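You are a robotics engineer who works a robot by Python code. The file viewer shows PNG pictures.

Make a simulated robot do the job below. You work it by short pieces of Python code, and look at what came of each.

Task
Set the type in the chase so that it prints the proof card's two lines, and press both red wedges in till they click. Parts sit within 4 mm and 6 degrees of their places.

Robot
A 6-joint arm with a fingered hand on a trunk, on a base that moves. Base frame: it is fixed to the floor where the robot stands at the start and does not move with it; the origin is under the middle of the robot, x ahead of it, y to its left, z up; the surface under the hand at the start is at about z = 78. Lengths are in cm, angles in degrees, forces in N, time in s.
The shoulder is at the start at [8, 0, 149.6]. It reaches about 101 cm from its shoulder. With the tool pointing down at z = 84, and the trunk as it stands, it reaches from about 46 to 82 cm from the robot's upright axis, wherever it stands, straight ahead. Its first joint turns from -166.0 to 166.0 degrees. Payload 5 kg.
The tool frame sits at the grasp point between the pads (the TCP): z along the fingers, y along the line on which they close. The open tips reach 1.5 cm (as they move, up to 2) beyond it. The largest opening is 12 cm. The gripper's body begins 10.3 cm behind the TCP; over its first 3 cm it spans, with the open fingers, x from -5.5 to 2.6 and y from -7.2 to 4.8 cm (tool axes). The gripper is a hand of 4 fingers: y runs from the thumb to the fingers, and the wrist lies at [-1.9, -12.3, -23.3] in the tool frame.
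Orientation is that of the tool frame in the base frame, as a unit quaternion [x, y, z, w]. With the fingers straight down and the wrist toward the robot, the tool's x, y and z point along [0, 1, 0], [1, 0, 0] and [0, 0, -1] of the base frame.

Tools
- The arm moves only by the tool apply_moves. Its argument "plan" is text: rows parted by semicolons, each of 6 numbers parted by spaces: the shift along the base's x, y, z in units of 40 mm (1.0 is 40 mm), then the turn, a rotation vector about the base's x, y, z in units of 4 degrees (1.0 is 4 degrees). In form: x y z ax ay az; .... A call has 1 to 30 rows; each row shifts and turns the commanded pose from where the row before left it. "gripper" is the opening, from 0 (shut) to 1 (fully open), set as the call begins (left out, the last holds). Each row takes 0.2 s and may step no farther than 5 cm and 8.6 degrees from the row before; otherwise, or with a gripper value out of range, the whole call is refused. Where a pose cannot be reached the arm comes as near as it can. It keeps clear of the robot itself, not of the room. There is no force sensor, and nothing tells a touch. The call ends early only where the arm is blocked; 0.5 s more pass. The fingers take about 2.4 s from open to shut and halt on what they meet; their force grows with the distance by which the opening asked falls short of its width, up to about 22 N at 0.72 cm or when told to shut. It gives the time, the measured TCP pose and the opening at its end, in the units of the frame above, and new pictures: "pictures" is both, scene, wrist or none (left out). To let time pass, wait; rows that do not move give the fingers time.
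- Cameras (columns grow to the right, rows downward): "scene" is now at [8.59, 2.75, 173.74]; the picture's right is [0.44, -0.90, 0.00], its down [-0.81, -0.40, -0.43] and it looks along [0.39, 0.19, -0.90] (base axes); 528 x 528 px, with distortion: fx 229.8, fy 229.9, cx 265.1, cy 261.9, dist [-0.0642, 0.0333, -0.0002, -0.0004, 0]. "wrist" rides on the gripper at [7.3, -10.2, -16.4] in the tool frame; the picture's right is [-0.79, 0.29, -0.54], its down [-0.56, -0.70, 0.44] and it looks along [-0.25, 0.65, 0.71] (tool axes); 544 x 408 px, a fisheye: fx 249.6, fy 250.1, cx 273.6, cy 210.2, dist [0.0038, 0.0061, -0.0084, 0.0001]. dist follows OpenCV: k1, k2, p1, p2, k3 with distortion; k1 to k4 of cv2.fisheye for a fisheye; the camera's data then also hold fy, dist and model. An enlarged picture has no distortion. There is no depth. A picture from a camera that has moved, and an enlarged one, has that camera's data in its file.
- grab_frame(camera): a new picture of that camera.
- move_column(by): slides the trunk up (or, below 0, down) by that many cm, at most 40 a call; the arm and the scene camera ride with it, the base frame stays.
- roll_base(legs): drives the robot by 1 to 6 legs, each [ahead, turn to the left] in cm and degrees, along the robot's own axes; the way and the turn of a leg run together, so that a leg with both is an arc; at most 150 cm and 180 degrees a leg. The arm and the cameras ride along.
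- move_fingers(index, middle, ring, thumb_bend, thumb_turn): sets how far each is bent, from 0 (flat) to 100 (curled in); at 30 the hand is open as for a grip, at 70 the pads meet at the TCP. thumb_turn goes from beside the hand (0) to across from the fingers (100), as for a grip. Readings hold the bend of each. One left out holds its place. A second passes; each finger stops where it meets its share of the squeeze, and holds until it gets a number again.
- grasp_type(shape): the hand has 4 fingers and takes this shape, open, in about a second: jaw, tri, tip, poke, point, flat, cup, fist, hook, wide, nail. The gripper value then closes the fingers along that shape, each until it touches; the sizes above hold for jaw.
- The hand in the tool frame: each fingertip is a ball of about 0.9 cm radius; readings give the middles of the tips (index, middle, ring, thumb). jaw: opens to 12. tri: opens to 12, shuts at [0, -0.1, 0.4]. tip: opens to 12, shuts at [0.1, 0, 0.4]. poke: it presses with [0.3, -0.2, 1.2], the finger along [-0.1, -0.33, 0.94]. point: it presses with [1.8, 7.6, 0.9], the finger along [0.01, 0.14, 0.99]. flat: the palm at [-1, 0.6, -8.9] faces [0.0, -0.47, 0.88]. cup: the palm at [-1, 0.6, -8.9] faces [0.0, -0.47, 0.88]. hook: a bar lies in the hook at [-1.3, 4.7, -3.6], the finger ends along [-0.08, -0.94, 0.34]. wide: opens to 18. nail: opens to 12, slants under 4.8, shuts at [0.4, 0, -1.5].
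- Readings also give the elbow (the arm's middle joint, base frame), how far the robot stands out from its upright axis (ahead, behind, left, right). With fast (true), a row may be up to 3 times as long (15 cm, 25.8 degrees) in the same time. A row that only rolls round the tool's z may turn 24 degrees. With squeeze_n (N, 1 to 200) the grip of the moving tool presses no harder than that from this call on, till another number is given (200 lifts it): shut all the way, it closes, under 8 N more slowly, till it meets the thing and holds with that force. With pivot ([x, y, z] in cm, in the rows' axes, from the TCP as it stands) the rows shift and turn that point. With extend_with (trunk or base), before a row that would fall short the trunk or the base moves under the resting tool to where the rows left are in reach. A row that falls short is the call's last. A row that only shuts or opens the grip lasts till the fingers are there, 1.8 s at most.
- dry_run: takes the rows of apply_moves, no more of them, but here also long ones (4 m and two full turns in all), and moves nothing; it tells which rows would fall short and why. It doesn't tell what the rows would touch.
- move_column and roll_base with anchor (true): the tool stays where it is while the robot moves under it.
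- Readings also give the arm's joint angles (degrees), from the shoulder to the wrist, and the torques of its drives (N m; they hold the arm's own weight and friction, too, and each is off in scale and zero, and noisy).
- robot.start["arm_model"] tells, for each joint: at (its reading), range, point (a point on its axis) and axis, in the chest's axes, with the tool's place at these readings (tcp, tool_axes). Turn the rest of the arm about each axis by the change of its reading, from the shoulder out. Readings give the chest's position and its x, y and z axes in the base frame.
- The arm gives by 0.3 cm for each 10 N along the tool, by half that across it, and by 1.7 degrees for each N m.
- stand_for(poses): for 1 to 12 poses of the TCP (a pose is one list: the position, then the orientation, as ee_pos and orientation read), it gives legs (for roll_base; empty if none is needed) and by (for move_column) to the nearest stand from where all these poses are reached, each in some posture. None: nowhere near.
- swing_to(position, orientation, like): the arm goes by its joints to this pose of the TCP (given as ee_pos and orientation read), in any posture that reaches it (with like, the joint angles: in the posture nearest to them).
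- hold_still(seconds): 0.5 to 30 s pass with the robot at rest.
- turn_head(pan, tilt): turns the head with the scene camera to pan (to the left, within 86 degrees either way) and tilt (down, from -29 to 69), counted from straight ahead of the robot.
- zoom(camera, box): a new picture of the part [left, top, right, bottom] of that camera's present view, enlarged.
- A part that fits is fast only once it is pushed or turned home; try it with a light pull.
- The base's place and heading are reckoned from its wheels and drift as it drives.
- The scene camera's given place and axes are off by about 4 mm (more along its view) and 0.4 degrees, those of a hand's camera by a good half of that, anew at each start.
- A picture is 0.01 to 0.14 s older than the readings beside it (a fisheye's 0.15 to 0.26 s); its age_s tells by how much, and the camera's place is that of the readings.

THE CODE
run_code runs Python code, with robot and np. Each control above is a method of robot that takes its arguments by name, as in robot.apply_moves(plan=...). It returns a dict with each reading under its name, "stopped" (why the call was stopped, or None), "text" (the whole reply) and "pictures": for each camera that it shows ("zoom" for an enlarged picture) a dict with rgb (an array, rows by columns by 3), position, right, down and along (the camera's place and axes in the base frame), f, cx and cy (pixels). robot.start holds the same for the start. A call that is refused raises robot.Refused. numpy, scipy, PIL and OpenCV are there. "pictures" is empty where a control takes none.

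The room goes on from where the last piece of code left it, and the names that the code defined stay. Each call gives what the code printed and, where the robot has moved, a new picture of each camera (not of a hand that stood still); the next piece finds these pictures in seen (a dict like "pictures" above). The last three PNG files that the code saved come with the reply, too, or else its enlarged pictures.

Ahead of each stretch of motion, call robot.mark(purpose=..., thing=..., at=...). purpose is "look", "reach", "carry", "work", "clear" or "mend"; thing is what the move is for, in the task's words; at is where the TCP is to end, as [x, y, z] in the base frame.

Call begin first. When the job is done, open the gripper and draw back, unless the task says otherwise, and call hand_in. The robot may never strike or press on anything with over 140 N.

Request:
begin()

```text
The code runs in /workdir/runs/start0.
time_s: 0.0
ee_pos: [54.64, 46.21, 100.74]
orientation: [0.707, 0.707, 0.0, 0.0]
grip_width: 11.98
shape: jaw
bend: [30.0, 30.0, 30.0, 30.0, 97.0]
fingertips: [[0.77, 6.77, 0.41], [-1.5, 6.89, 0.57], [-3.63, 6.84, 0.04], [-0.04, -6.9, 0.26]]
joint angles: [-52.2, 28.4, 0.0, 82.4, -28.4, -86.5, 47.7]
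joint torques: [-1.08, 23.09, 4.23, 11.67, -1.25, 1.14, 0.19]
elbow: [21.91, 18.13, 115.52]
trunk travel left (down, up): [-77.5, 6.5]
robot x, y, heading: [-0.02, -0.04, -0.1]
stands out: [63.8, 29.6, 55.2, 33.8]
chest position: [0.01, 0.08, 149.53]
chest axes: [[1.0, 0.0, -0.0001], [0.0, 1.0, -0.0002], [0.0001, 0.0002, 1.0]]
head pan, tilt: [26.0, 64.4]
at 0 s; pictures: scene, wrist
```

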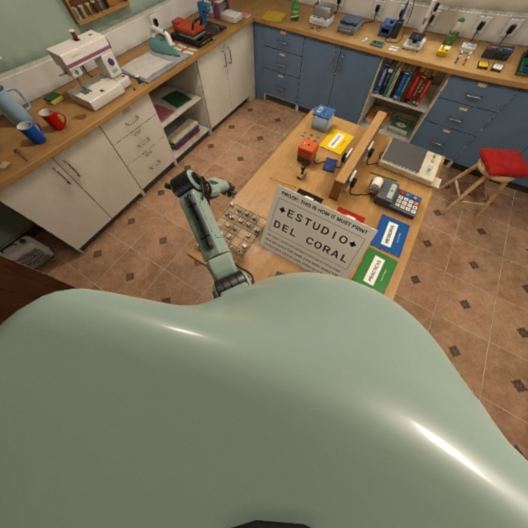

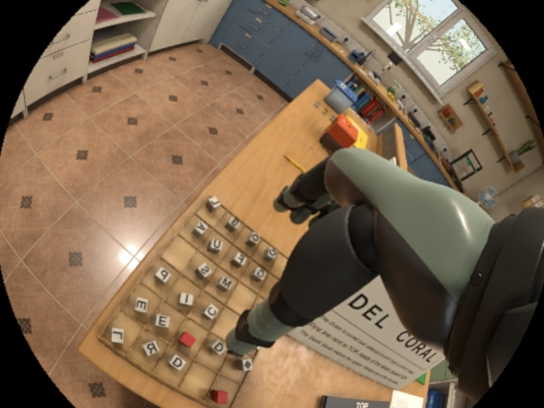

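```python
import json
from PIL import Image
print({k:v for k,v in robot.start.items() if k not in('pictures',)})
for k,p in robot.start['pictures'].items():
    print(k,{a:b for a,b in p.items() if a!='rgb'})
z=robot.zoom(camera='scene',box=[250,170,390,310])
print({a:b for a,b in z['pictures']['zoom'].items() if a!='rgb'})
z2=robot.zoom(camera='wrist',box=[80,180,300,408])
z3=robot.zoom(camera='wrist',box=[260,230,480,408])
```

```text
{'stopped': None, 'text': 'time_s: 0.0\nee_pos: [54.64, 46.21, 100.74]\norientation: [0.707, 0.707, 0.0, 0.0]\ngrip_width: 11.98\nshape: jaw\nbend: [30.0, 30.0, 30.0, 30.0, 97.0]\nfingertips: [[0.77, 6.77, 0.41], [-1.5, 6.89, 0.57], [-3.63, 6.84, 0.04], [-0.04, -6.9, 0.26]]\njoint angles: [-52.2, 28.4, 0.0, 82.4, -28.4, -86.5, 47.7]\njoint torques: [-1.08, 23.09, 4.23, 11.67, -1.25, 1.14, 0.19]\nelbow: [21.91, 18.13, 115.52]\ntrunk travel left (down, up): [-77.5, 6.5]\nrobot x, y, heading: [-0.02, -0.04, -0.1]\nstands out: [63.8, 29.6, 55.2, 33.8]\nchest position: [0.01, 0.08, 149.53]\nchest axes: [[1.0, 0.0, -0.0001], [0.0, 1.0, -0.0002], [0.0001, 0.0002, 1.0]]\nhead pan, tilt: [26.0, 64.4]', 'time_s': 0.0, 'ee_pos': [54.64, 46.21, 100.74], 'orientation': [0.707, 0.707, 0.0, 0.0], 'grip_width': 11.98, 'shape': 'jaw', 'bend': [30.0, 30.0, 30.0, 30.0, 97.0], 'fingertips': [[0.77, 6.77, 0.41], [-1.5, 6.89, 0.57], [-3.63, 6.84, 0.04], [-0.04, -6.9, 0.26]], 'joint angles': [-52.2, 28.4, 0.0, 82.4, -28.4, -86.5, 47.7], 'joint torques': [-1.08, 23.09, 4.23, 11.67, -1.25, 1.14, 0.19], 'elbow': [21.91, 18.13, 115.52], 'trunk travel left (down, up)': [-77.5, 6.5], 'robot x, y, heading': [-0.02, -0.04, -0.1], 'stands out': [63.8, 29.6, 55.2, 33.8], 'chest position': [0.01, 0.08, 149.53], 'chest axes': [[1.0, 0.0, -0.0001], [0.0, 1.0, -0.0002], [0.0001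, 0.0002, 1.0]], 'head pan, tilt': [26.0, 64.4], 'arm_model': {'at': [-52.18, 28.42, 0.0, 82.43, -28.42, -86.53, 47.69], 'range': [[-164.0, 164.0], [-66.0, 124.0], [0.0, 0.0], [2.0, 147.0], [-164.0, 164.0], [-115.0, 115.0], [-172.0, 172.0]], 'point': [[7.99, -0.02, 10.51], [7.99, -0.02, 0.01], [11.55, 4.57, -10.73], [21.96, 17.98, -33.95], [29.04, 27.1, -33.69], [42.28, 44.15, -25.46], [46.49, 44.16, -31.05]], 'axis': [[0.0001, 0.0002, -1.0], [0.7899, -0.6132, 0.0], [0.0, 0.0, 0.0], [0.7899, -0.6132, 0.0], [0.573, 0.7381, 0.3562], [0.5908, -0.6732, 0.4446], [0.6016, 0.0004, -0.7988]], 'slides': [False, False, False, False, False, False, False], 'tcp': [54.57, 46.11, -48.76], 'tool_axes': [[-0.0001, 1.0, 0.0004], [1.0, 0.0001, -0.0003], [-0.0003, 0.0004, -1.0]]}}
scene {'position': array([  8.59,   2.75, 173.74]), 'right': array([ 4.384e-01, -8.988e-01,  1.000e-04]), 'down': array([-0.8106, -0.3955, -0.432 ]), 'along': array([ 0.3883,  0.1893, -0.9019]), 'f': 229.8, 'cx': 265.1, 'cy': 261.9, 'fy': 229.9, 'dist': array([-0.0642,  0.0333, -0.0002, -0.0004,  0.    ]), 'model': 'radial', 'age_s': 0.045}
wrist {'position': array([ 44.35,  53.36, 117.28]), 'right': array([ 0.2882, -0.7897,  0.5416]), 'down': array([-0.7007, -0.5593, -0.4429]), 'along': array([ 0.6527, -0.2518, -0.7146]), 'f': 249.6, 'cx': 273.6, 'cy': 210.2, 'fy': 250.1, 'dist': array([ 0.0038,  0.0061, -0.0084,  0.0001]), 'model': 'fisheye', 'age_s': 0.237}
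{'position': array([  8.59,   2.75, 173.74]), 'right': array([ 4.384e-01, -8.988e-01,  1.000e-04]), 'down': array([-0.8106, -0.3955, -0.432 ]), 'along': array([ 0.3883,  0.1893, -0.9019]), 'f': 847.3, 'cx': 56.2, 'cy': 347.0, 'age_s': 0.045}
at 0 s; pictures: 002_zoom.png, 003_zoom.png, 004_zoom.png
```

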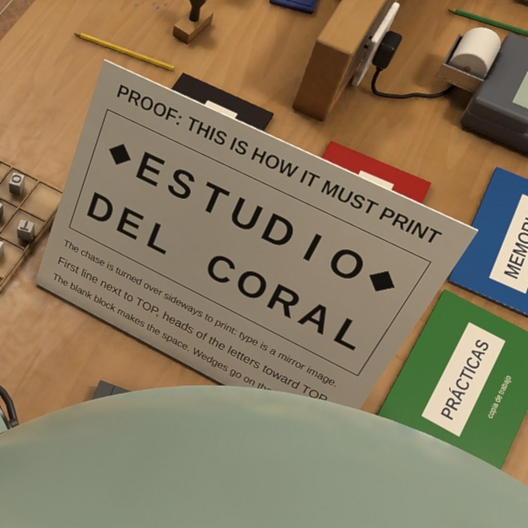

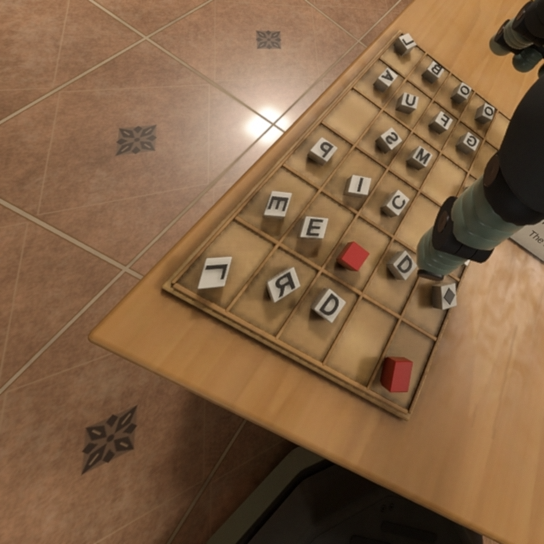

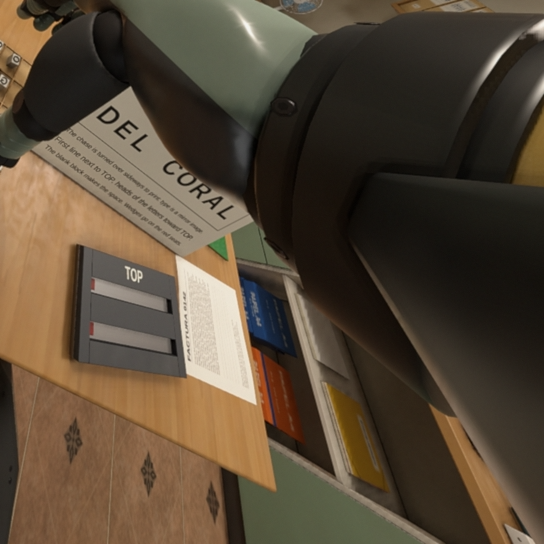

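```python
z=robot.zoom(camera='wrist',box=[290,290,440,408])
z2=robot.zoom(camera='wrist',box=[315,360,420,408])
z3=robot.zoom(camera='scene',box=[195,180,285,270])
for q in (z,z2,z3):print({a:b for a,b in q['pictures']['zoom'].items() if a!='rgb'},q['pictures']['zoom']['rgb'].shape)
```

```text
{'position': array([ 44.35,  53.36, 117.28]), 'right': array([ 0.2882, -0.7897,  0.5416]), 'down': array([-0.7007, -0.5593, -0.4429]), 'along': array([ 0.6527, -0.2518, -0.7146]), 'f': 536.8, 'cx': -36.7, 'cy': -161.3, 'age_s': 0.237} (544, 544, 3)
{'position': array([ 44.35,  53.36, 117.28]), 'right': array([ 0.2882, -0.7897,  0.5416]), 'down': array([-0.7007, -0.5593, -0.4429]), 'along': array([ 0.6527, -0.2518, -0.7146]), 'f': 774.1, 'cx': -147.7, 'cy': -461.0, 'age_s': 0.237} (544, 544, 3)
{'position': array([  8.59,   2.75, 173.74]), 'right': array([ 4.384e-01, -8.988e-01,  1.000e-04]), 'down': array([-0.8106, -0.3955, -0.432 ]), 'along': array([ 0.3883,  0.1893, -0.9019]), 'f': 1333.0, 'cx': 411.6, 'cy': 480.7, 'age_s': 0.045} (528, 528, 3)
at 0 s; pictures: 005_zoom.png, 006_zoom.png, 007_zoom.png
```

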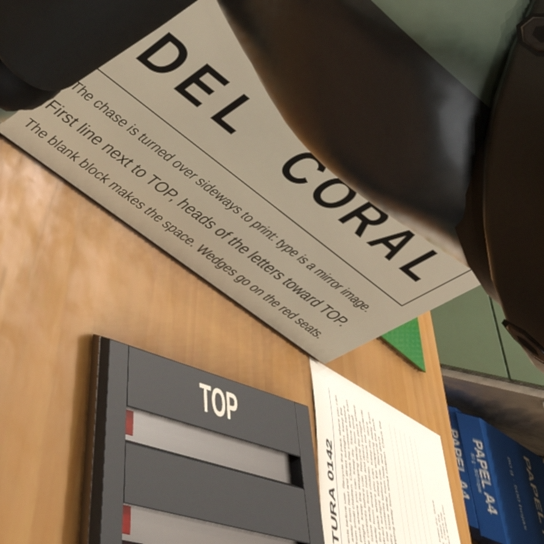

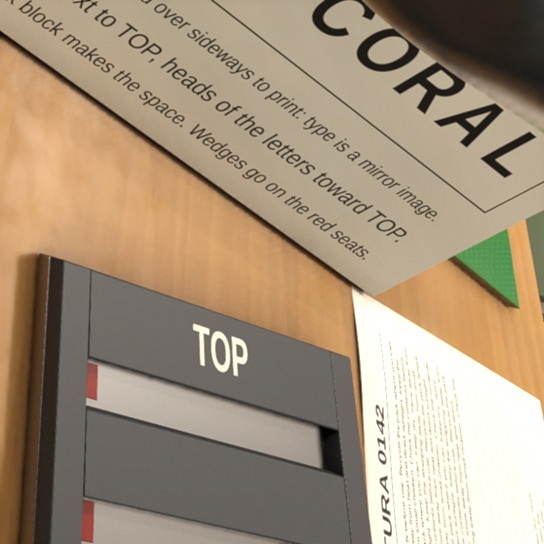

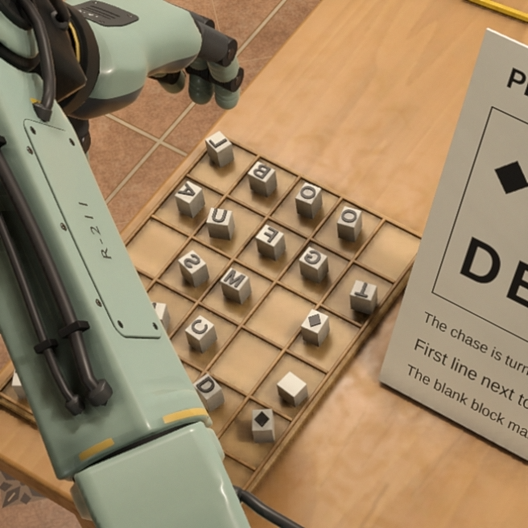

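```python
import cv2
from scipy.spatial.transform import Rotation as Rot
def axes(p): return np.array([p['right'],p['down'],p['along']],float)
def proj(p,P):
    P=np.asarray(P,float); sh=P.shape[:-1]
    c=(P.reshape(-1,3)-np.array(p['position']))@axes(p).T
    m=p.get('model'); fx=p['f']; fy=p.get('fy',fx)
    if m=='fisheye':
        r=np.hypot(c[:,0],c[:,1]); th=np.arctan2(r,c[:,2]); k=p['dist']
        td=th*(1+k[0]*th**2+k[1]*th**4+k[2]*th**6+k[3]*th**8)
        x=c[:,0]/np.maximum(r,1e-9)*td; y=c[:,1]/np.maximum(r,1e-9)*td
    else:
        zz=np.where(c[:,2]>1e-3,c[:,2],1e-3)
        x=c[:,0]/zz; y=c[:,1]/zz
        if m=='radial':
            k=p['dist']; r2=x*x+y*y; s=1+k[0]*r2+k[1]*r2**2+k[4]*r2**3
            x,y=x*s+2*k[2]*x*y+k[3]*(r2+2*x*x), y*s+k[2]*(r2+2*y*y)+2*k[3]*x*y
    return np.stack([fx*x+p['cx'],fy*y+p['cy']],-1).reshape(*sh,2)
def ray(p,uv):
    uv=np.asarray(uv,float).reshape(-1,2); fx=p['f']; fy=p.get('fy',fx); m=p.get('model')
    x=(uv[:,0]-p['cx'])/fx; y=(uv[:,1]-p['cy'])/fy
    if m=='fisheye':
        td=np.hypot(x,y); th=td.copy(); k=p['dist']
        for _ in range(20): th=td/(1+k[0]*th**2+k[1]*th**4+k[2]*th**6+k[3]*th**8)
        d=np.stack([np.sin(th)*x/np.maximum(td,1e-9),np.sin(th)*y/np.maximum(td,1e-9),np.cos(th)],-1)
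    else:
        if m=='radial':
            K=np.array([[fx,0,p['cx']],[0,fy,p['cy']],[0,0,1]])
            u=cv2.undistortPoints(uv.reshape(-1,1,2),K,np.array(p['dist'])).reshape(-1,2); x,y=u[:,0],u[:,1]
        d=np.stack([x,y,np.ones_like(x)],-1)
    d=d@axes(p); return d/np.linalg.norm(d,axis=1,keepdims=True)
def hit(p,uv,z):
    d=ray(p,uv); o=np.array(p['position']); return o+d*((z-o[2])/d[:,2])[:,None]
def ortho(p,xr,yr,z,s=20):
    # image up = +x, image right = -y
    xs=xr[1]-(np.arange(int(round((xr[1]-xr[0])*s)))+.5)/s; ys=yr[1]-(np.arange(int(round((yr[1]-yr[0])*s)))+.5)/s
    X,Y=np.meshgrid(xs,ys,indexing='ij'); uv=proj(p,np.stack([X,Y,np.full_like(X,z)],-1)).astype(np.float32)
    return cv2.remap(p['rgb'],uv[...,0],uv[...,1],cv2.INTER_CUBIC)
def grid(im,xr,yr,s,step=5,full=False):
    im=im.copy()
    for x in np.arange(np.ceil(xr[0]/step)*step,xr[1]+1e-6,step):
        r=int(round((xr[1]-x)*s)); cv2.line(im,(0,r),(im.shape[1] if full else 12,r),(0,255,255),1); cv2.putText(im,'%g'%x,(14,r+4),0,.4,(0,255,255),1)
    for y in np.arange(np.ceil(yr[0]/step)*step,yr[1]+1e-6,step):
        c=int(round((yr[1]-y)*s)); cv2.line(im,(c,0),(c,im.shape[0] if full else 12),(0,255,255),1); cv2.putText(im,'%g'%y,(c-8,24),0,.4,(0,255,255),1)
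    return im
def save(im,n): Image.fromarray(im).save(n)
def Z(cam,box): return robot.zoom(camera=cam,box=[float(b) for b in box])['pictures']['zoom']
W0=robot.start['pictures']['wrist']; S0=robot.start['pictures']['scene']
xr=(25,85);yr=(-20,65)
save(grid(ortho(W0,xr,yr,78,11),xr,yr,11),'a.png')
xr=(30,130);yr=(-50,65)
save(grid(ortho(S0,xr,yr,78,8),xr,yr,8,10),'b.png')
```

```text
at 0 s; pictures: a.png, b.png
```

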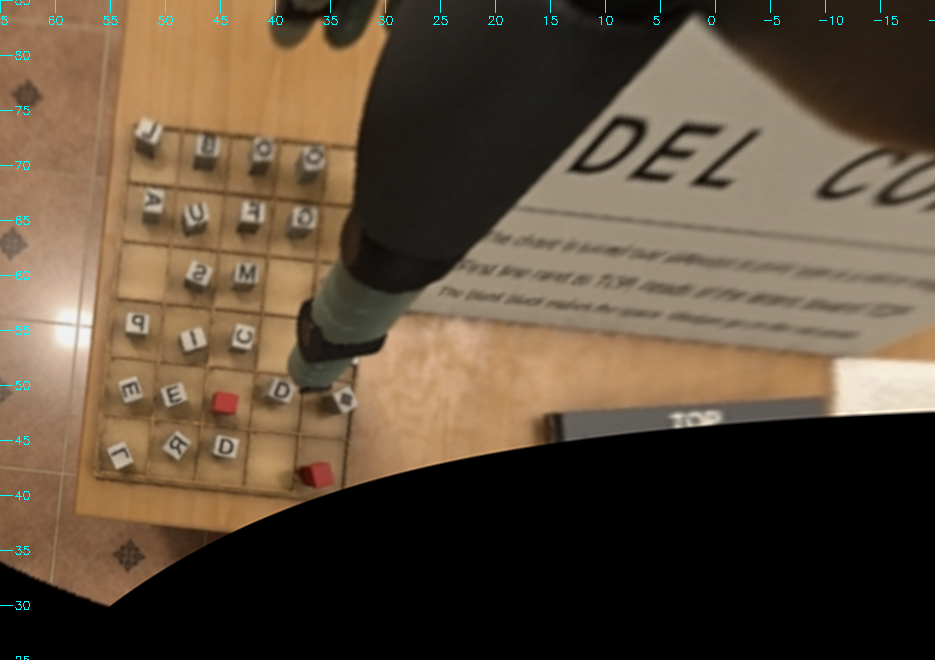

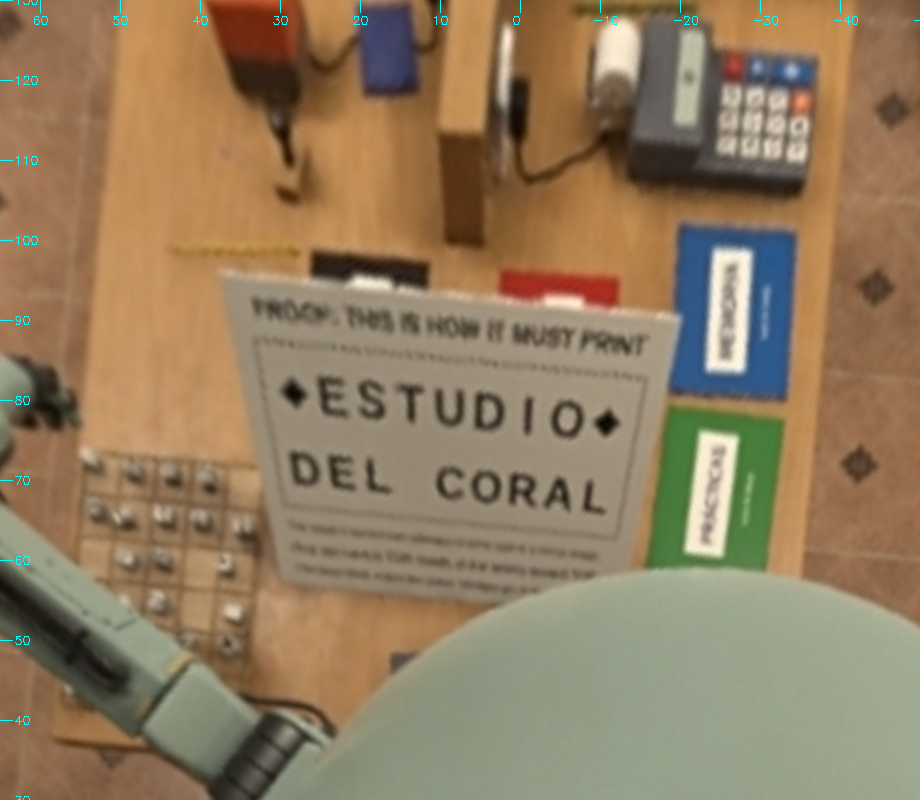

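```python
def zoom_at(cam,base,P,half):
    uv=proj(base,np.array(P,float)); H,Wd=base['rgb'].shape[:2]
    b=[uv[0]-half,uv[1]-half,uv[0]+half,uv[1]+half]
    return Z(cam,b)
zc=Z('wrist',[260,230,480,408])
xr=(20,60);yr=(-25,25)
save(grid(ortho(zc,xr,yr,79.5,20),xr,yr,20),'a.png')
zk=Z('wrist',[90,190,290,408])
xr=(36,78);yr=(26,60)
save(grid(ortho(zk,xr,yr,80.5,24),xr,yr,24),'b.png')
zs=Z('scene',[195,180,285,270])
save(grid(ortho(zs,xr,yr,80.5,24),xr,yr,24),'c.png')
```

```text
at 0 s; pictures: a.png, b.png, c.png
```

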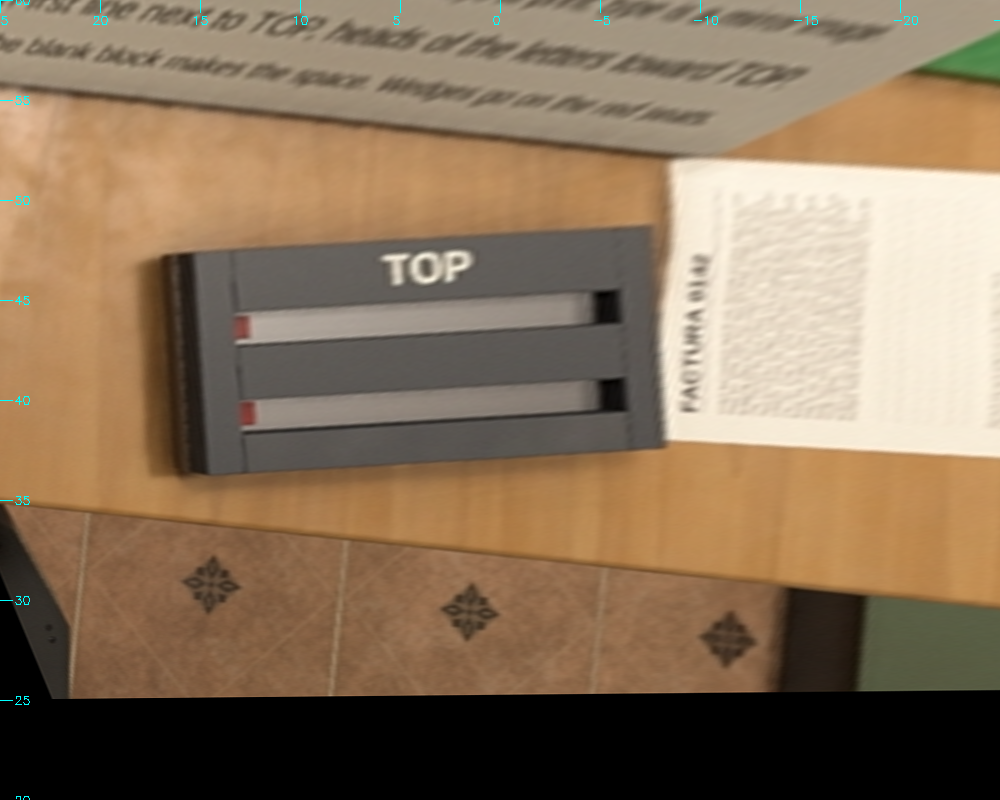

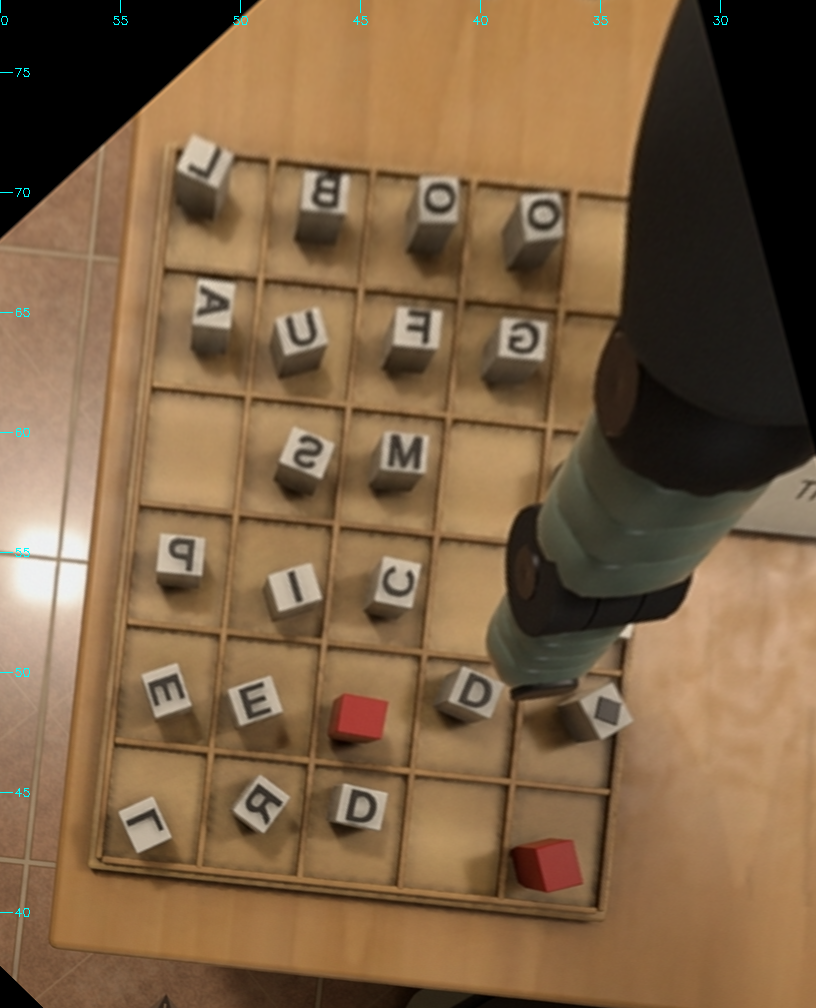

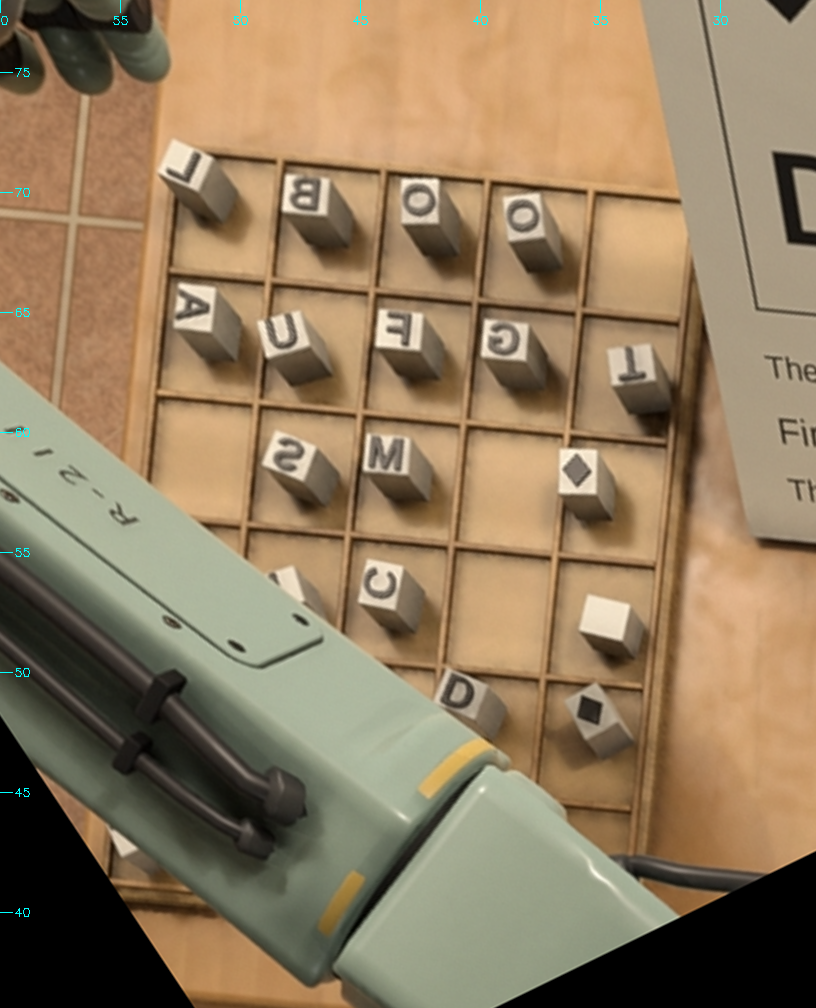

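```python
a=zoom_at('wrist',W0,[42,37,80],22)
b=zoom_at('wrist',W0,[47,47,80],40)
c=zoom_at('wrist',W0,[41.5,11,79],30)
for q in (a,b,c): print(q['f'],q['cx'],q['cy'])
```

```text
Traceback (most recent call last):
  File "code5", line 1, in <module>
    a=zoom_at('wrist',W0,[42,37,80],22)
  File "code4", line 4, in zoom_at
    return Z(cam,b)
  File "code3", line 47, in Z
    def Z(cam,box): return robot.zoom(camera=cam,box=[float(b) for b in box])['pictures']['zoom']
                           ~~~~~~~~~~^^^^^^^^^^^^^^^^^^^^^^^^^^^^^^^^^^^^^^^^
Refused: 418.0284952654907 is not a number from 0 to 408
at 0 s; pictures: none, as the robot has not moved
```

```python
def zoom_at(cam,base,P,half):
    uv=proj(base,np.array(P,float)); H,Wd=base['rgb'].shape[:2]
    u=np.clip(uv[0],half,Wd-half); v=np.clip(uv[1],half,H-half)
    return Z(cam,[u-half,v-half,u+half,v+half])
a=zoom_at('wrist',W0,[42,37,80],25)
b=zoom_at('wrist',W0,[47,47,80],40)
c=zoom_at('wrist',W0,[41.5,11,79],30)
for q in (a,b,c): print(q['f'],q['cx'],q['cy'])
```

```text
1421.9 666.3 -957.2
988.8 791.1 -378.5
1198.5 -99.1 -739.5
at 0 s; pictures: 011_zoom.png, 012_zoom.png, 013_zoom.png
```

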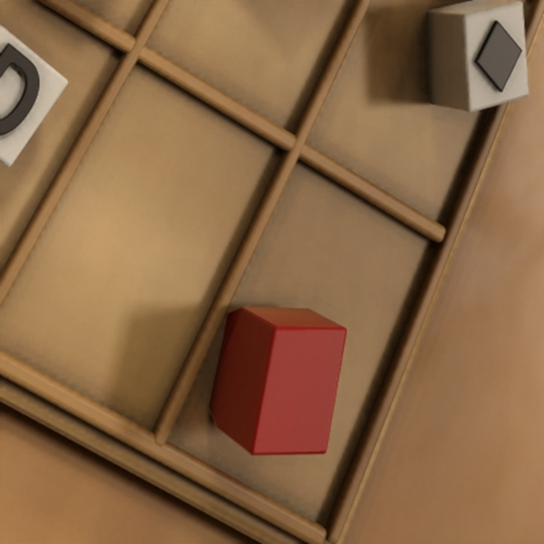

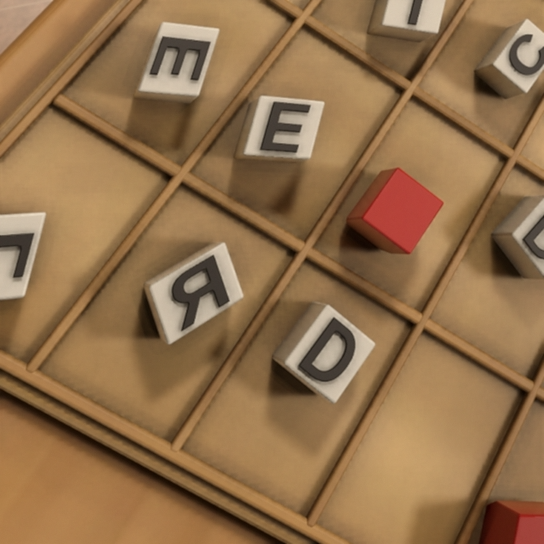

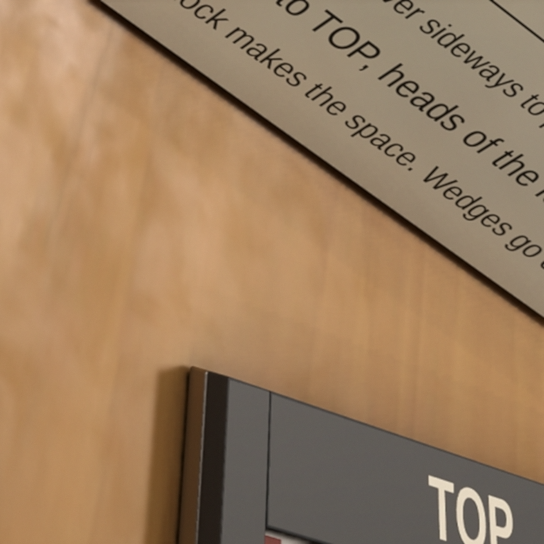

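```python
AM=robot.start['arm_model']
JP=np.array(AM['point'],float); JA=np.array(AM['axis'],float); Q0=np.array(AM['at'],float); JR=np.array(AM['range'],float)
JI=[0,1,3,4,5,6]
for i in JI: JA[i]/=np.linalg.norm(JA[i])
T0R=np.array(AM['tool_axes'],float).T; T0P=np.array(AM['tcp'],float)
def rodr(a,t):
    K=np.array([[0,-a[2],a[1]],[a[2],0,-a[0]],[-a[1],a[0],0]]); return np.eye(3)+np.sin(t)*K+(1-np.cos(t))*K@K
def fk(q,full=False):
    R=np.eye(3); t=np.zeros(3); pts=[]; axs=[]
    for i in JI:
        pts.append(R@JP[i]+t); axs.append(R@JA[i])
        Ri=rodr(JA[i],np.radians(q[i]-Q0[i])); t=t+R@(JP[i]-Ri@JP[i]); R=R@Ri
    if full: return R@T0P+t,R@T0R,np.array(pts),np.array(axs)
    return R@T0P+t,R@T0R
def ik(p,Rt,q,it=60):
    q=np.array(q,float)
    for _ in range(it):
        P,R,pts,axs=fk(q,True)
        e=np.r_[p-P,20*Rot.from_matrix(Rt@R.T).as_rotvec()]
        if np.linalg.norm(e)<1e-3: break
        J=np.vstack([np.cross(axs,P-pts).T,20*axs.T])
        d=np.linalg.solve(J.T@J+0.5*np.eye(6),J.T@e); d=np.degrees(d); d*=min(1,20/np.abs(d).max())
        q[JI]+=d
    return q,np.linalg.norm(e)
RD=np.array([[0,1,0],[1,0,0],[0,0,-1.]]).T
def Ryaw(a,tilt=0,roll=0): # yaw about base z; tilt about tool y; roll about tool x
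    return Rot.from_euler('z',a,degrees=True).as_matrix()@RD@Rot.from_euler('yx',[tilt,roll],degrees=True).as_matrix()
WT=T0R.T@(JP[5]-T0P); print('wrist in tool',WT,'flange axis',T0R.T@JA[6])
print(np.linalg.norm(JP[3]-JP[1]),np.linalg.norm(JP[5]-JP[3]))
# reach map: radial distance r (from the robot axis, straight ahead) vs yaw relative to radial
for dz in (-75,-68,-60,-52):
  print('tcp z rel chest',dz)
  for r in (42,48,54,60,66,72,78):
    out=[]
    for sg in (-1,1):
        q,e=ik(np.array([r,0,dz]),Ryaw(0),[0,28,0,82,0,-86,0],200); last=None
        for a in range(0,271,5):
            q,e=ik(np.array([r,0,dz]),Ryaw(sg*a),q)
            if e>.05 or np.any(q[JI]<JR[JI,0]) or np.any(q[JI]>JR[JI,1]): break
            last=(sg*a,np.round(q[JI]).astype(int).tolist())
        out.append(last)
    print('  r',r,out)
```

```text
wrist in tool [ -1.949451 -12.297186 -23.297097] flange axis [2.03199577e-05 6.01838428e-01 7.98618019e-01]
40.89550708818757 34.20309050363724
tcp z rel chest -75
  r 42 [(-165, [-6, 15, 59, -6, -110, 171]), (170, [0, 16, 57, 6, -109, -170])]
  r 48 [(-165, [-6, 27, 39, -6, -103, 171]), (170, [0, 30, 34, 6, -101, -171])]
  r 54 [(-135, [-11, 38, 19, -20, -89, 152]), (115, [11, 36, 23, 29, -84, -136])]
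  r 60 [(-100, [-13, 34, 26, -34, -79, 126]), (85, [13, 38, 18, 40, -68, -117])]
  r 66 [(-75, [-12, 37, 21, -42, -63, 109]), (55, [12, 34, 26, 44, -53, -92])]
  r 72 [(-45, [-8, 40, 14, -48, -40, 86]), (25, [7, 37, 21, 39, -31, -61])]
  r 78 [None, None]
tcp z rel chest -68
  r 42 [(-115, [-18, 2, 87, -29, -114, 127]), (125, [12, 8, 80, 27, -114, -131])]
  r 48 [(-130, [-13, 15, 71, -24, -115, 138]), (145, [6, 21, 62, 19, -115, -148])]
  r 54 [(-165, [-5, 34, 40, -6, -110, 170]), (170, [0, 37, 35, 6, -108, -170])]
  r 60 [(-135, [-10, 45, 19, -20, -95, 149]), (115, [10, 42, 24, 30, -90, -131])]
  r 66 [(-100, [-12, 41, 27, -34, -85, 121]), (85, [12, 45, 19, 39, -73, -112])]
  r 72 [(-75, [-11, 44, 21, -40, -68, 103]), (55, [11, 41, 26, 40, -58, -85])]
  r 78 [(-45, [-7, 48, 12, -43, -44, 80]), (25, [7, 44, 20, 32, -36, -53])]
tcp z rel chest -60
  r 42 [(-90, [-21, -5, 108, -38, -113, 99]), (95, [18, 2, 101, 37, -114, -101])]
  r 48 [(-95, [-18, 4, 98, -37, -113, 101]), (100, [15, 11, 90, 36, -113, -104])]
  r 54 [(-105, [-15, 16, 83, -35, -115, 109]), (115, [11, 23, 71, 32, -115, -117])]
  r 60 [(-120, [-12, 30, 61, -30, -114, 125]), (170, [0, 47, 30, 6, -113, -170])]
  r 66 [(-130, [-9, 52, 20, -23, -100, 141]), (110, [10, 49, 25, 32, -94, -123])]
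  r 72 [(-100, [-11, 53, 17, -34, -86, 118]), (80, [11, 49, 25, 38, -78, -101])]
  r 78 [(-70, [-10, 49, 26, -39, -71, 91]), (55, [10, 54, 14, 40, -58, -84])]
tcp z rel chest -52
  r 42 [(-70, [-21, -8, 125, -41, -112, 74]), (75, [21, -1, 118, 41, -115, -77])]
  r 48 [(-75, [-18, 1, 116, -41, -113, 75]), (80, [17, 8, 108, 41, -114, -79])]
  r 54 [(-80, [-16, 10, 104, -41, -113, 79]), (85, [15, 17, 95, 40, -113, -84])]
  r 60 [(-90, [-14, 21, 89, -40, -114, 88]), (100, [12, 29, 75, 38, -115, -99])]
  r 66 [(-105, [-12, 35, 66, -36, -114, 105]), (145, [5, 62, 12, 19, -106, -149])]
  r 72 [(-120, [-10, 62, 12, -28, -99, 132]), (100, [10, 57, 22, 35, -93, -112])]
  r 78 [(-90, [-10, 58, 20, -36, -87, 105]), (70, [10, 55, 27, 37, -78, -87])]
at 0 s; pictures: none, as the robot has not moved
```

```python
def mosaic(cam,base,xr,yr,z,s,tile=9,half=45):
    H=int(round((xr[1]-xr[0])*s)); Wd=int(round((yr[1]-yr[0])*s)); out=np.zeros((H,Wd,3),np.uint8)
    nx=int(np.ceil((xr[1]-xr[0])/tile)); ny=int(np.ceil((yr[1]-yr[0])/tile))
    for i in range(nx):
        for j in range(ny):
            r0,r1=int(i*H/nx),int((i+1)*H/nx); c0,c1=int(j*Wd/ny),int((j+1)*Wd/ny)
            x1,x0=xr[1]-r0/s,xr[1]-r1/s; y1,y0=yr[1]-c0/s,yr[1]-c1/s
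            zz=zoom_at(cam,base,[(x0+x1)/2,(y0+y1)/2,z],half)
            out[r0:r1,c0:c1]=ortho(zz,(x0,x1),(y0,y1),z,s)
    return out
xr=(39,75);yr=(30,58)
m0=mosaic('wrist',W0,xr,yr,81.5,30)
save(grid(m0,xr,yr,30),'a.png')
zs=Z('scene',[195,180,285,270])
save(grid(ortho(zs,xr,yr,81.5,30),xr,yr,30),'b.png')
```

```text
at 0 s; pictures: a.png, b.png
```

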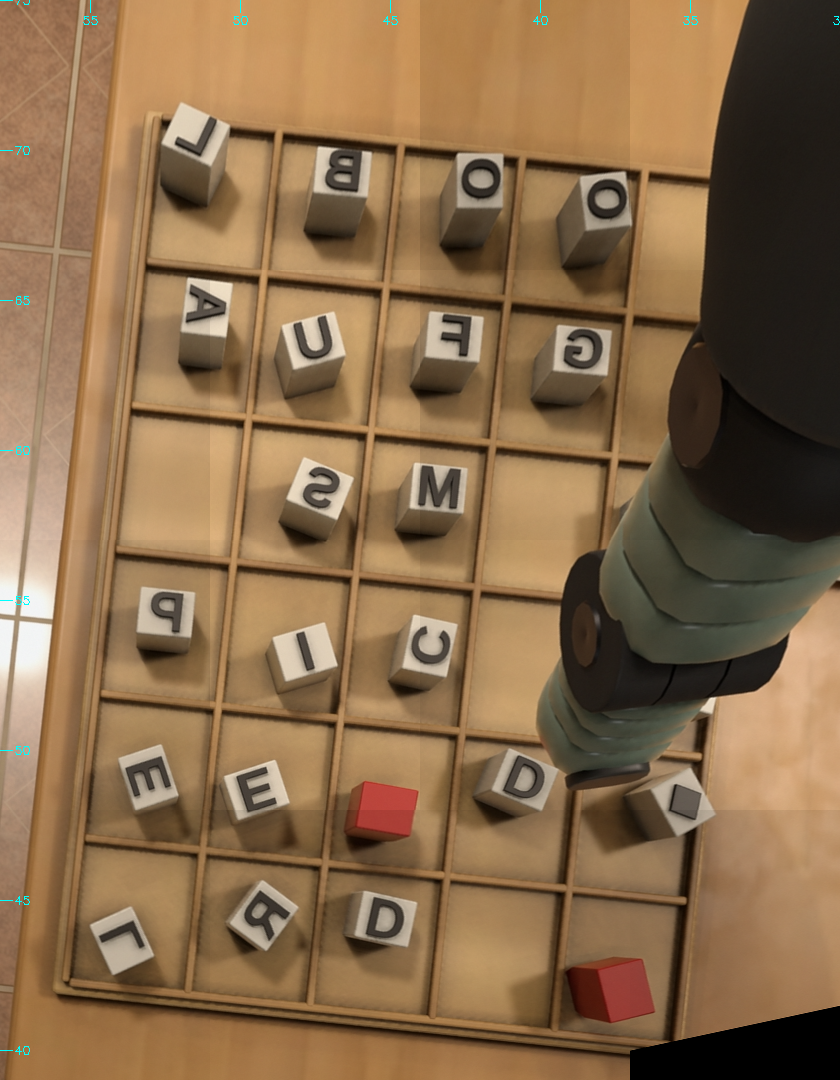

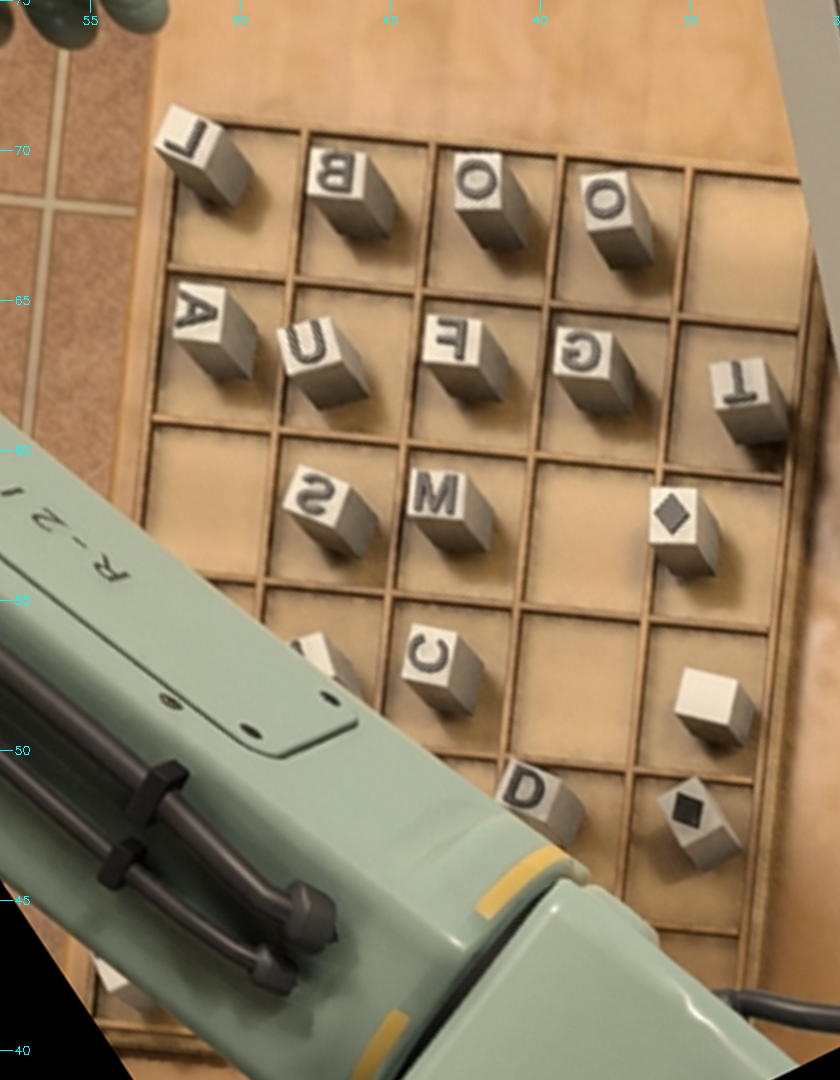

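```python
B0={'L1':(70.5,51.4),'O1':(69.0,42.0),'O2':(68.3,37.8),'A':(64.8,51.1),'U':(63.7,47.6),'S':(58.7,47.3),'I':(53.3,47.7),'C':(53.5,43.6),'E1':(49.1,53.1),'E2':(48.7,49.5),'D1':(49.0,40.5),'d2':(48.2,35.2),'L2':(43.7,53.9),'R':(44.5,49.2),'D2':(44.4,45.2),'W1':(48.0,45.1),'W2':(42.0,37.3),'T':(62.3,33.4),'d1':(57.8,35.6),'sp':(51.8,34.5)}
tiles=[]
for k,(x,y) in B0.items():
    cam,base=('scene',S0) if k in('T','d1','sp') else ('wrist',W0)
    zz=zoom_at(cam,base,[x,y,81.6],20 if cam=='wrist' else 12)
    t=ortho(zz,(x-1.75,x+1.75),(y-1.75,y+1.75),81.6,70).copy(); cv2.putText(t,k,(4,20),0,.7,(0,255,255),2); tiles.append(t)
save(np.vstack([np.hstack(tiles[i:i+5]) for i in range(0,20,5)]),'a.png')
```

```text
at 0 s; pictures: a.png
```

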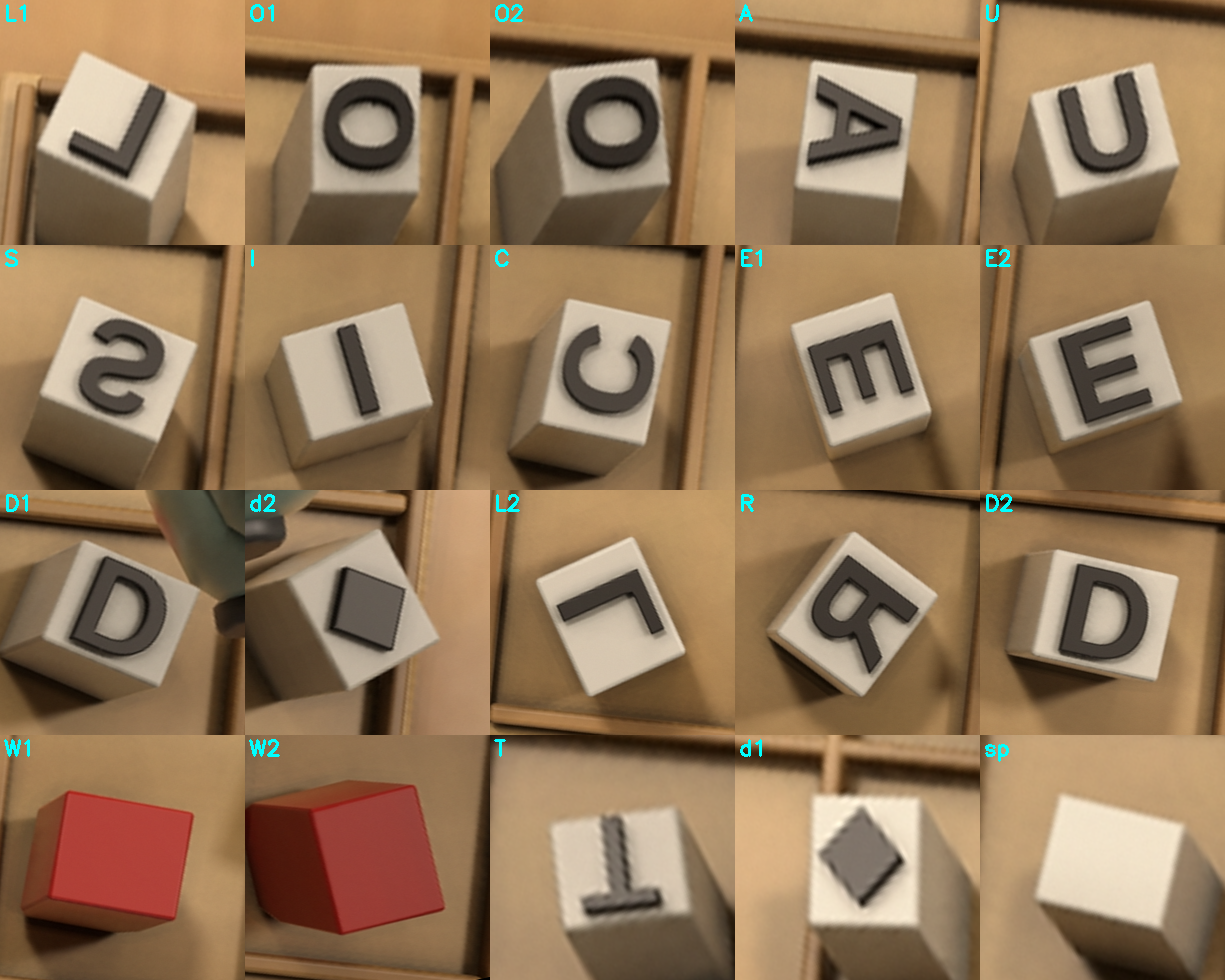

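```python
TH={'L1':-24,'O1':-91,'O2':-83,'A':-96,'U':14,'S':-23,'I':15,'C':-100,'E1':107,'E2':198,'D1':158,'d2':-63,'L2':115,'R':53,'D2':172,'W1':-9.6,'W2':-78.5,'T':187,'d1':89,'sp':-12.5}
SYM={'O1','O2','I','d1','d2','sp','W1','W2'}
# analytic IK (elbow down, wrist pitch negative), vectorised
S_=JP[1].copy(); L1_=np.linalg.norm(JP[3]-JP[1]); L2_=np.linalg.norm(JP[5]-JP[3]); FA=T0R.T@JA[6]
def quick(p,Rt):
    # p in chest frame; returns q1,q2,q4,q5,q6,q7 approx
    w=p+Rt@WT-S_; d=np.linalg.norm(w)
    if d>L1_+L2_-.01: return None
    q1=-np.arctan2(w[1],w[0]); q4=np.pi-np.arccos((L1_**2+L2_**2-d*d)/(2*L1_*L2_))
    el=np.arctan2(np.hypot(w[0],w[1]),-w[2]); q2=el-np.arccos((L1_**2+d*d-L2_**2)/(2*L1_*d))
    return np.degrees([q1,q2,q4])
print(quick(T0P,T0R),Q0)
for q in ([0,10,0,60,20,-80,30],[30,40,0,30,-30,-100,-150]):
    P,R=fk(np.array(q,float)); print(quick(P,R))
ee=np.array(robot.start['ee_pos'])
def rows_txt(rows): return '; '.join(' '.join('%.4f'%v for v in r) for r in rows)
for tgt in ([44,0,84],[40,0,84],[36,0,84],[30,30,84],[10,42,84],[30,-30,84]):
    d=(np.array(tgt)-ee)/4; yaw=np.degrees(np.arctan2(tgt[1],tgt[0]-8))
    print(tgt,robot.dry_run(plan=rows_txt([[*d,0,0,yaw/4]]))['text'])
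```

```text
[-52.17714119  33.85921837  70.51318637] [-52.18  28.42   0.    82.43 -28.42 -86.53  47.69]
[-9.51259946e-03  1.54340294e+01  4.80750679e+01]
[29.9849541  45.45900885 18.00093585]
[44, 0, 84] would fall short: row 1 (row 1: the arm would meet the robot's body; short by 9.5 cm and 0.0 degrees; the last pose is in reach with the trunk moved by -15.0 cm; with extend_with the robot looks for a place from which the rows are in reach)
fingertips at the last pose, as now bent (base frame): [[50.7, 0.7, 83.7], [50.8, -1.5, 83.6], [50.8, -3.7, 84.1], [37.0, -0.1, 83.9]]
[40, 0, 84] would fall short: row 1 (row 1: the arm would meet the robot's body; short by 14.8 cm and 0.0 degrees; no clear posture reaches the last pose from here; it does with the base -10.0 cm ahead and 0.0 to the left; it does with the tool turned by [0.0, 15.0, 0.0] degrees about the base axes; with extend_with the robot looks for a place from which the rows are in reach)
fingertips at the last pose, as now bent (base frame): [[46.7, 0.7, 83.7], [46.8, -1.5, 83.6], [46.8, -3.7, 84.1], [33.0, -0.1, 83.9]]
[36, 0, 84] would fall short: row 1 (row 1: the arm would meet the robot's body; short by 18.1 cm and 0.0 degrees; no clear posture reaches the last pose from here; it does with the base -10.0 cm ahead and 0.0 to the left and the trunk moved by -15.0; it does with the tool turned by [0.0, 30.0, 0.0] degrees about the base axes; with extend_with the robot looks for a place from which the rows are in reach)
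fingertips at the last pose, as now bent (base frame): [[42.7, 0.7, 83.7], [42.8, -1.5, 83.6], [42.8, -3.7, 84.1], [29.0, -0.1, 83.9]]
[30, 30, 84] every row is in reach
fingertips at the last pose, as now bent (base frame): [[33.3, 35.9, 83.7], [35.1, 34.7, 83.6], [36.9, 33.4, 84.1], [25.9, 24.4, 83.9]]
[10, 42, 84] every row is in reach
fingertips at the last pose, as now bent (base frame): [[9.5, 48.7, 83.7], [11.7, 48.7, 83.6], [13.9, 48.6, 84.1], [9.6, 35.0, 83.9]]
[30, -30, 84] would fall short: row 1 (row 1: the arm would meet the robot's body; short by 41.6 cm and 27.0 degrees; another posture of the arm reaches the last pose; with extend_with the robot looks for a place from which the rows are in reach)
fingertips at the last pose, as now bent (base frame): [[34.6, -35.1, 83.7], [32.9, -36.5, 83.6], [31.1, -37.8, 84.1], [25.9, -24.5, 83.9]]
at 0 s; pictures: scene, wrist
```

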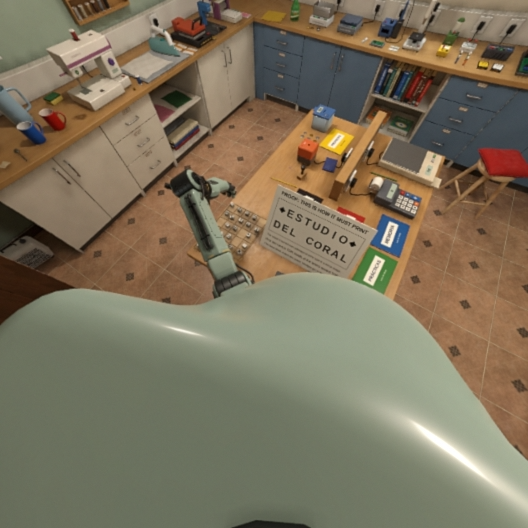

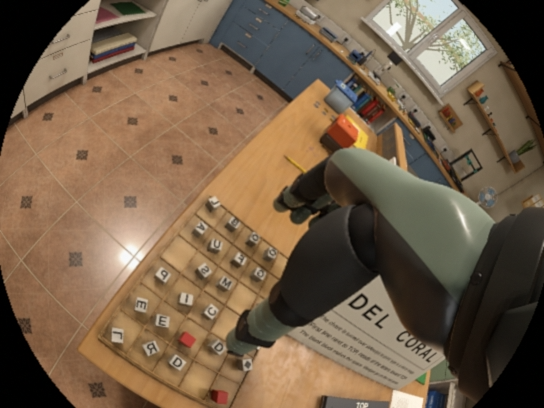

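```python
import time
def dry_pose(p,yaw,via=None):
    # from the present pose, by way of a far point, to p with yaw
    rows=[]; cur=ee.copy(); cy=0
    for pp,yy in (via or [])+[(p,yaw)]:
        rows.append([*((np.array(pp)-cur)/4),0,0,(yy-cy)/4]); cur=np.array(pp,float); cy=yy
    return robot.dry_run(plan=rows_txt(rows))['text'].split('\n')[0]
t0=time.time()
for z in (81.5,89.5):
  for b in (-60,-40,-20,0,20,40,60):
    u=np.array([np.cos(np.radians(b)),np.sin(np.radians(b)),0]); res=None
    via=[([65,0,100],0),(u*65+[0,0,z],b)]
    for r in (50,47,44,41,38,35):
        t=dry_pose(u*r+[0,0,z],b,via)
        if 'every' not in t: break
        res=r
    print(z,b,res,t[:110])
print(time.time()-t0)
```

```text
81.5 -60 35 every row is in reach
81.5 -40 35 every row is in reach
81.5 -20 47 would fall short: row 3 (row 3: the arm would meet the robot's body; short by 1.4 cm and 0.0 degrees; the last
81.5 0 47 would fall short: row 3 (row 3: the arm would meet the robot's body; short by 2.1 cm and 0.0 degrees; the last
81.5 20 47 would fall short: row 3 (row 3: the arm would meet the robot's body; short by 2.2 cm and 0.0 degrees; the last
81.5 40 44 would fall short: row 3 (row 3: the arm would meet the robot's body; short by 1.5 cm and 0.0 degrees; the last
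81.5 60 35 every row is in reach
89.5 -60 35 every row is in reach
89.5 -40 35 every row is in reach
89.5 -20 47 would fall short: row 3 (row 3: the arm would meet the robot's body; short by 1.6 cm and 0.0 degrees; the last
89.5 0 47 would fall short: row 3 (row 3: the arm would meet the robot's body; short by 2.2 cm and 0.0 degrees; the last
89.5 20 47 would fall short: row 3 (row 3: the arm would meet the robot's body; short by 2.3 cm and 0.0 degrees; the last
89.5 40 44 would fall short: row 3 (row 3: the arm would meet the robot's body; short by 1.6 cm and 0.0 degrees; the last
89.5 60 35 every row is in reach
11.059701681137085
at 0 s; pictures: scene, wrist
```

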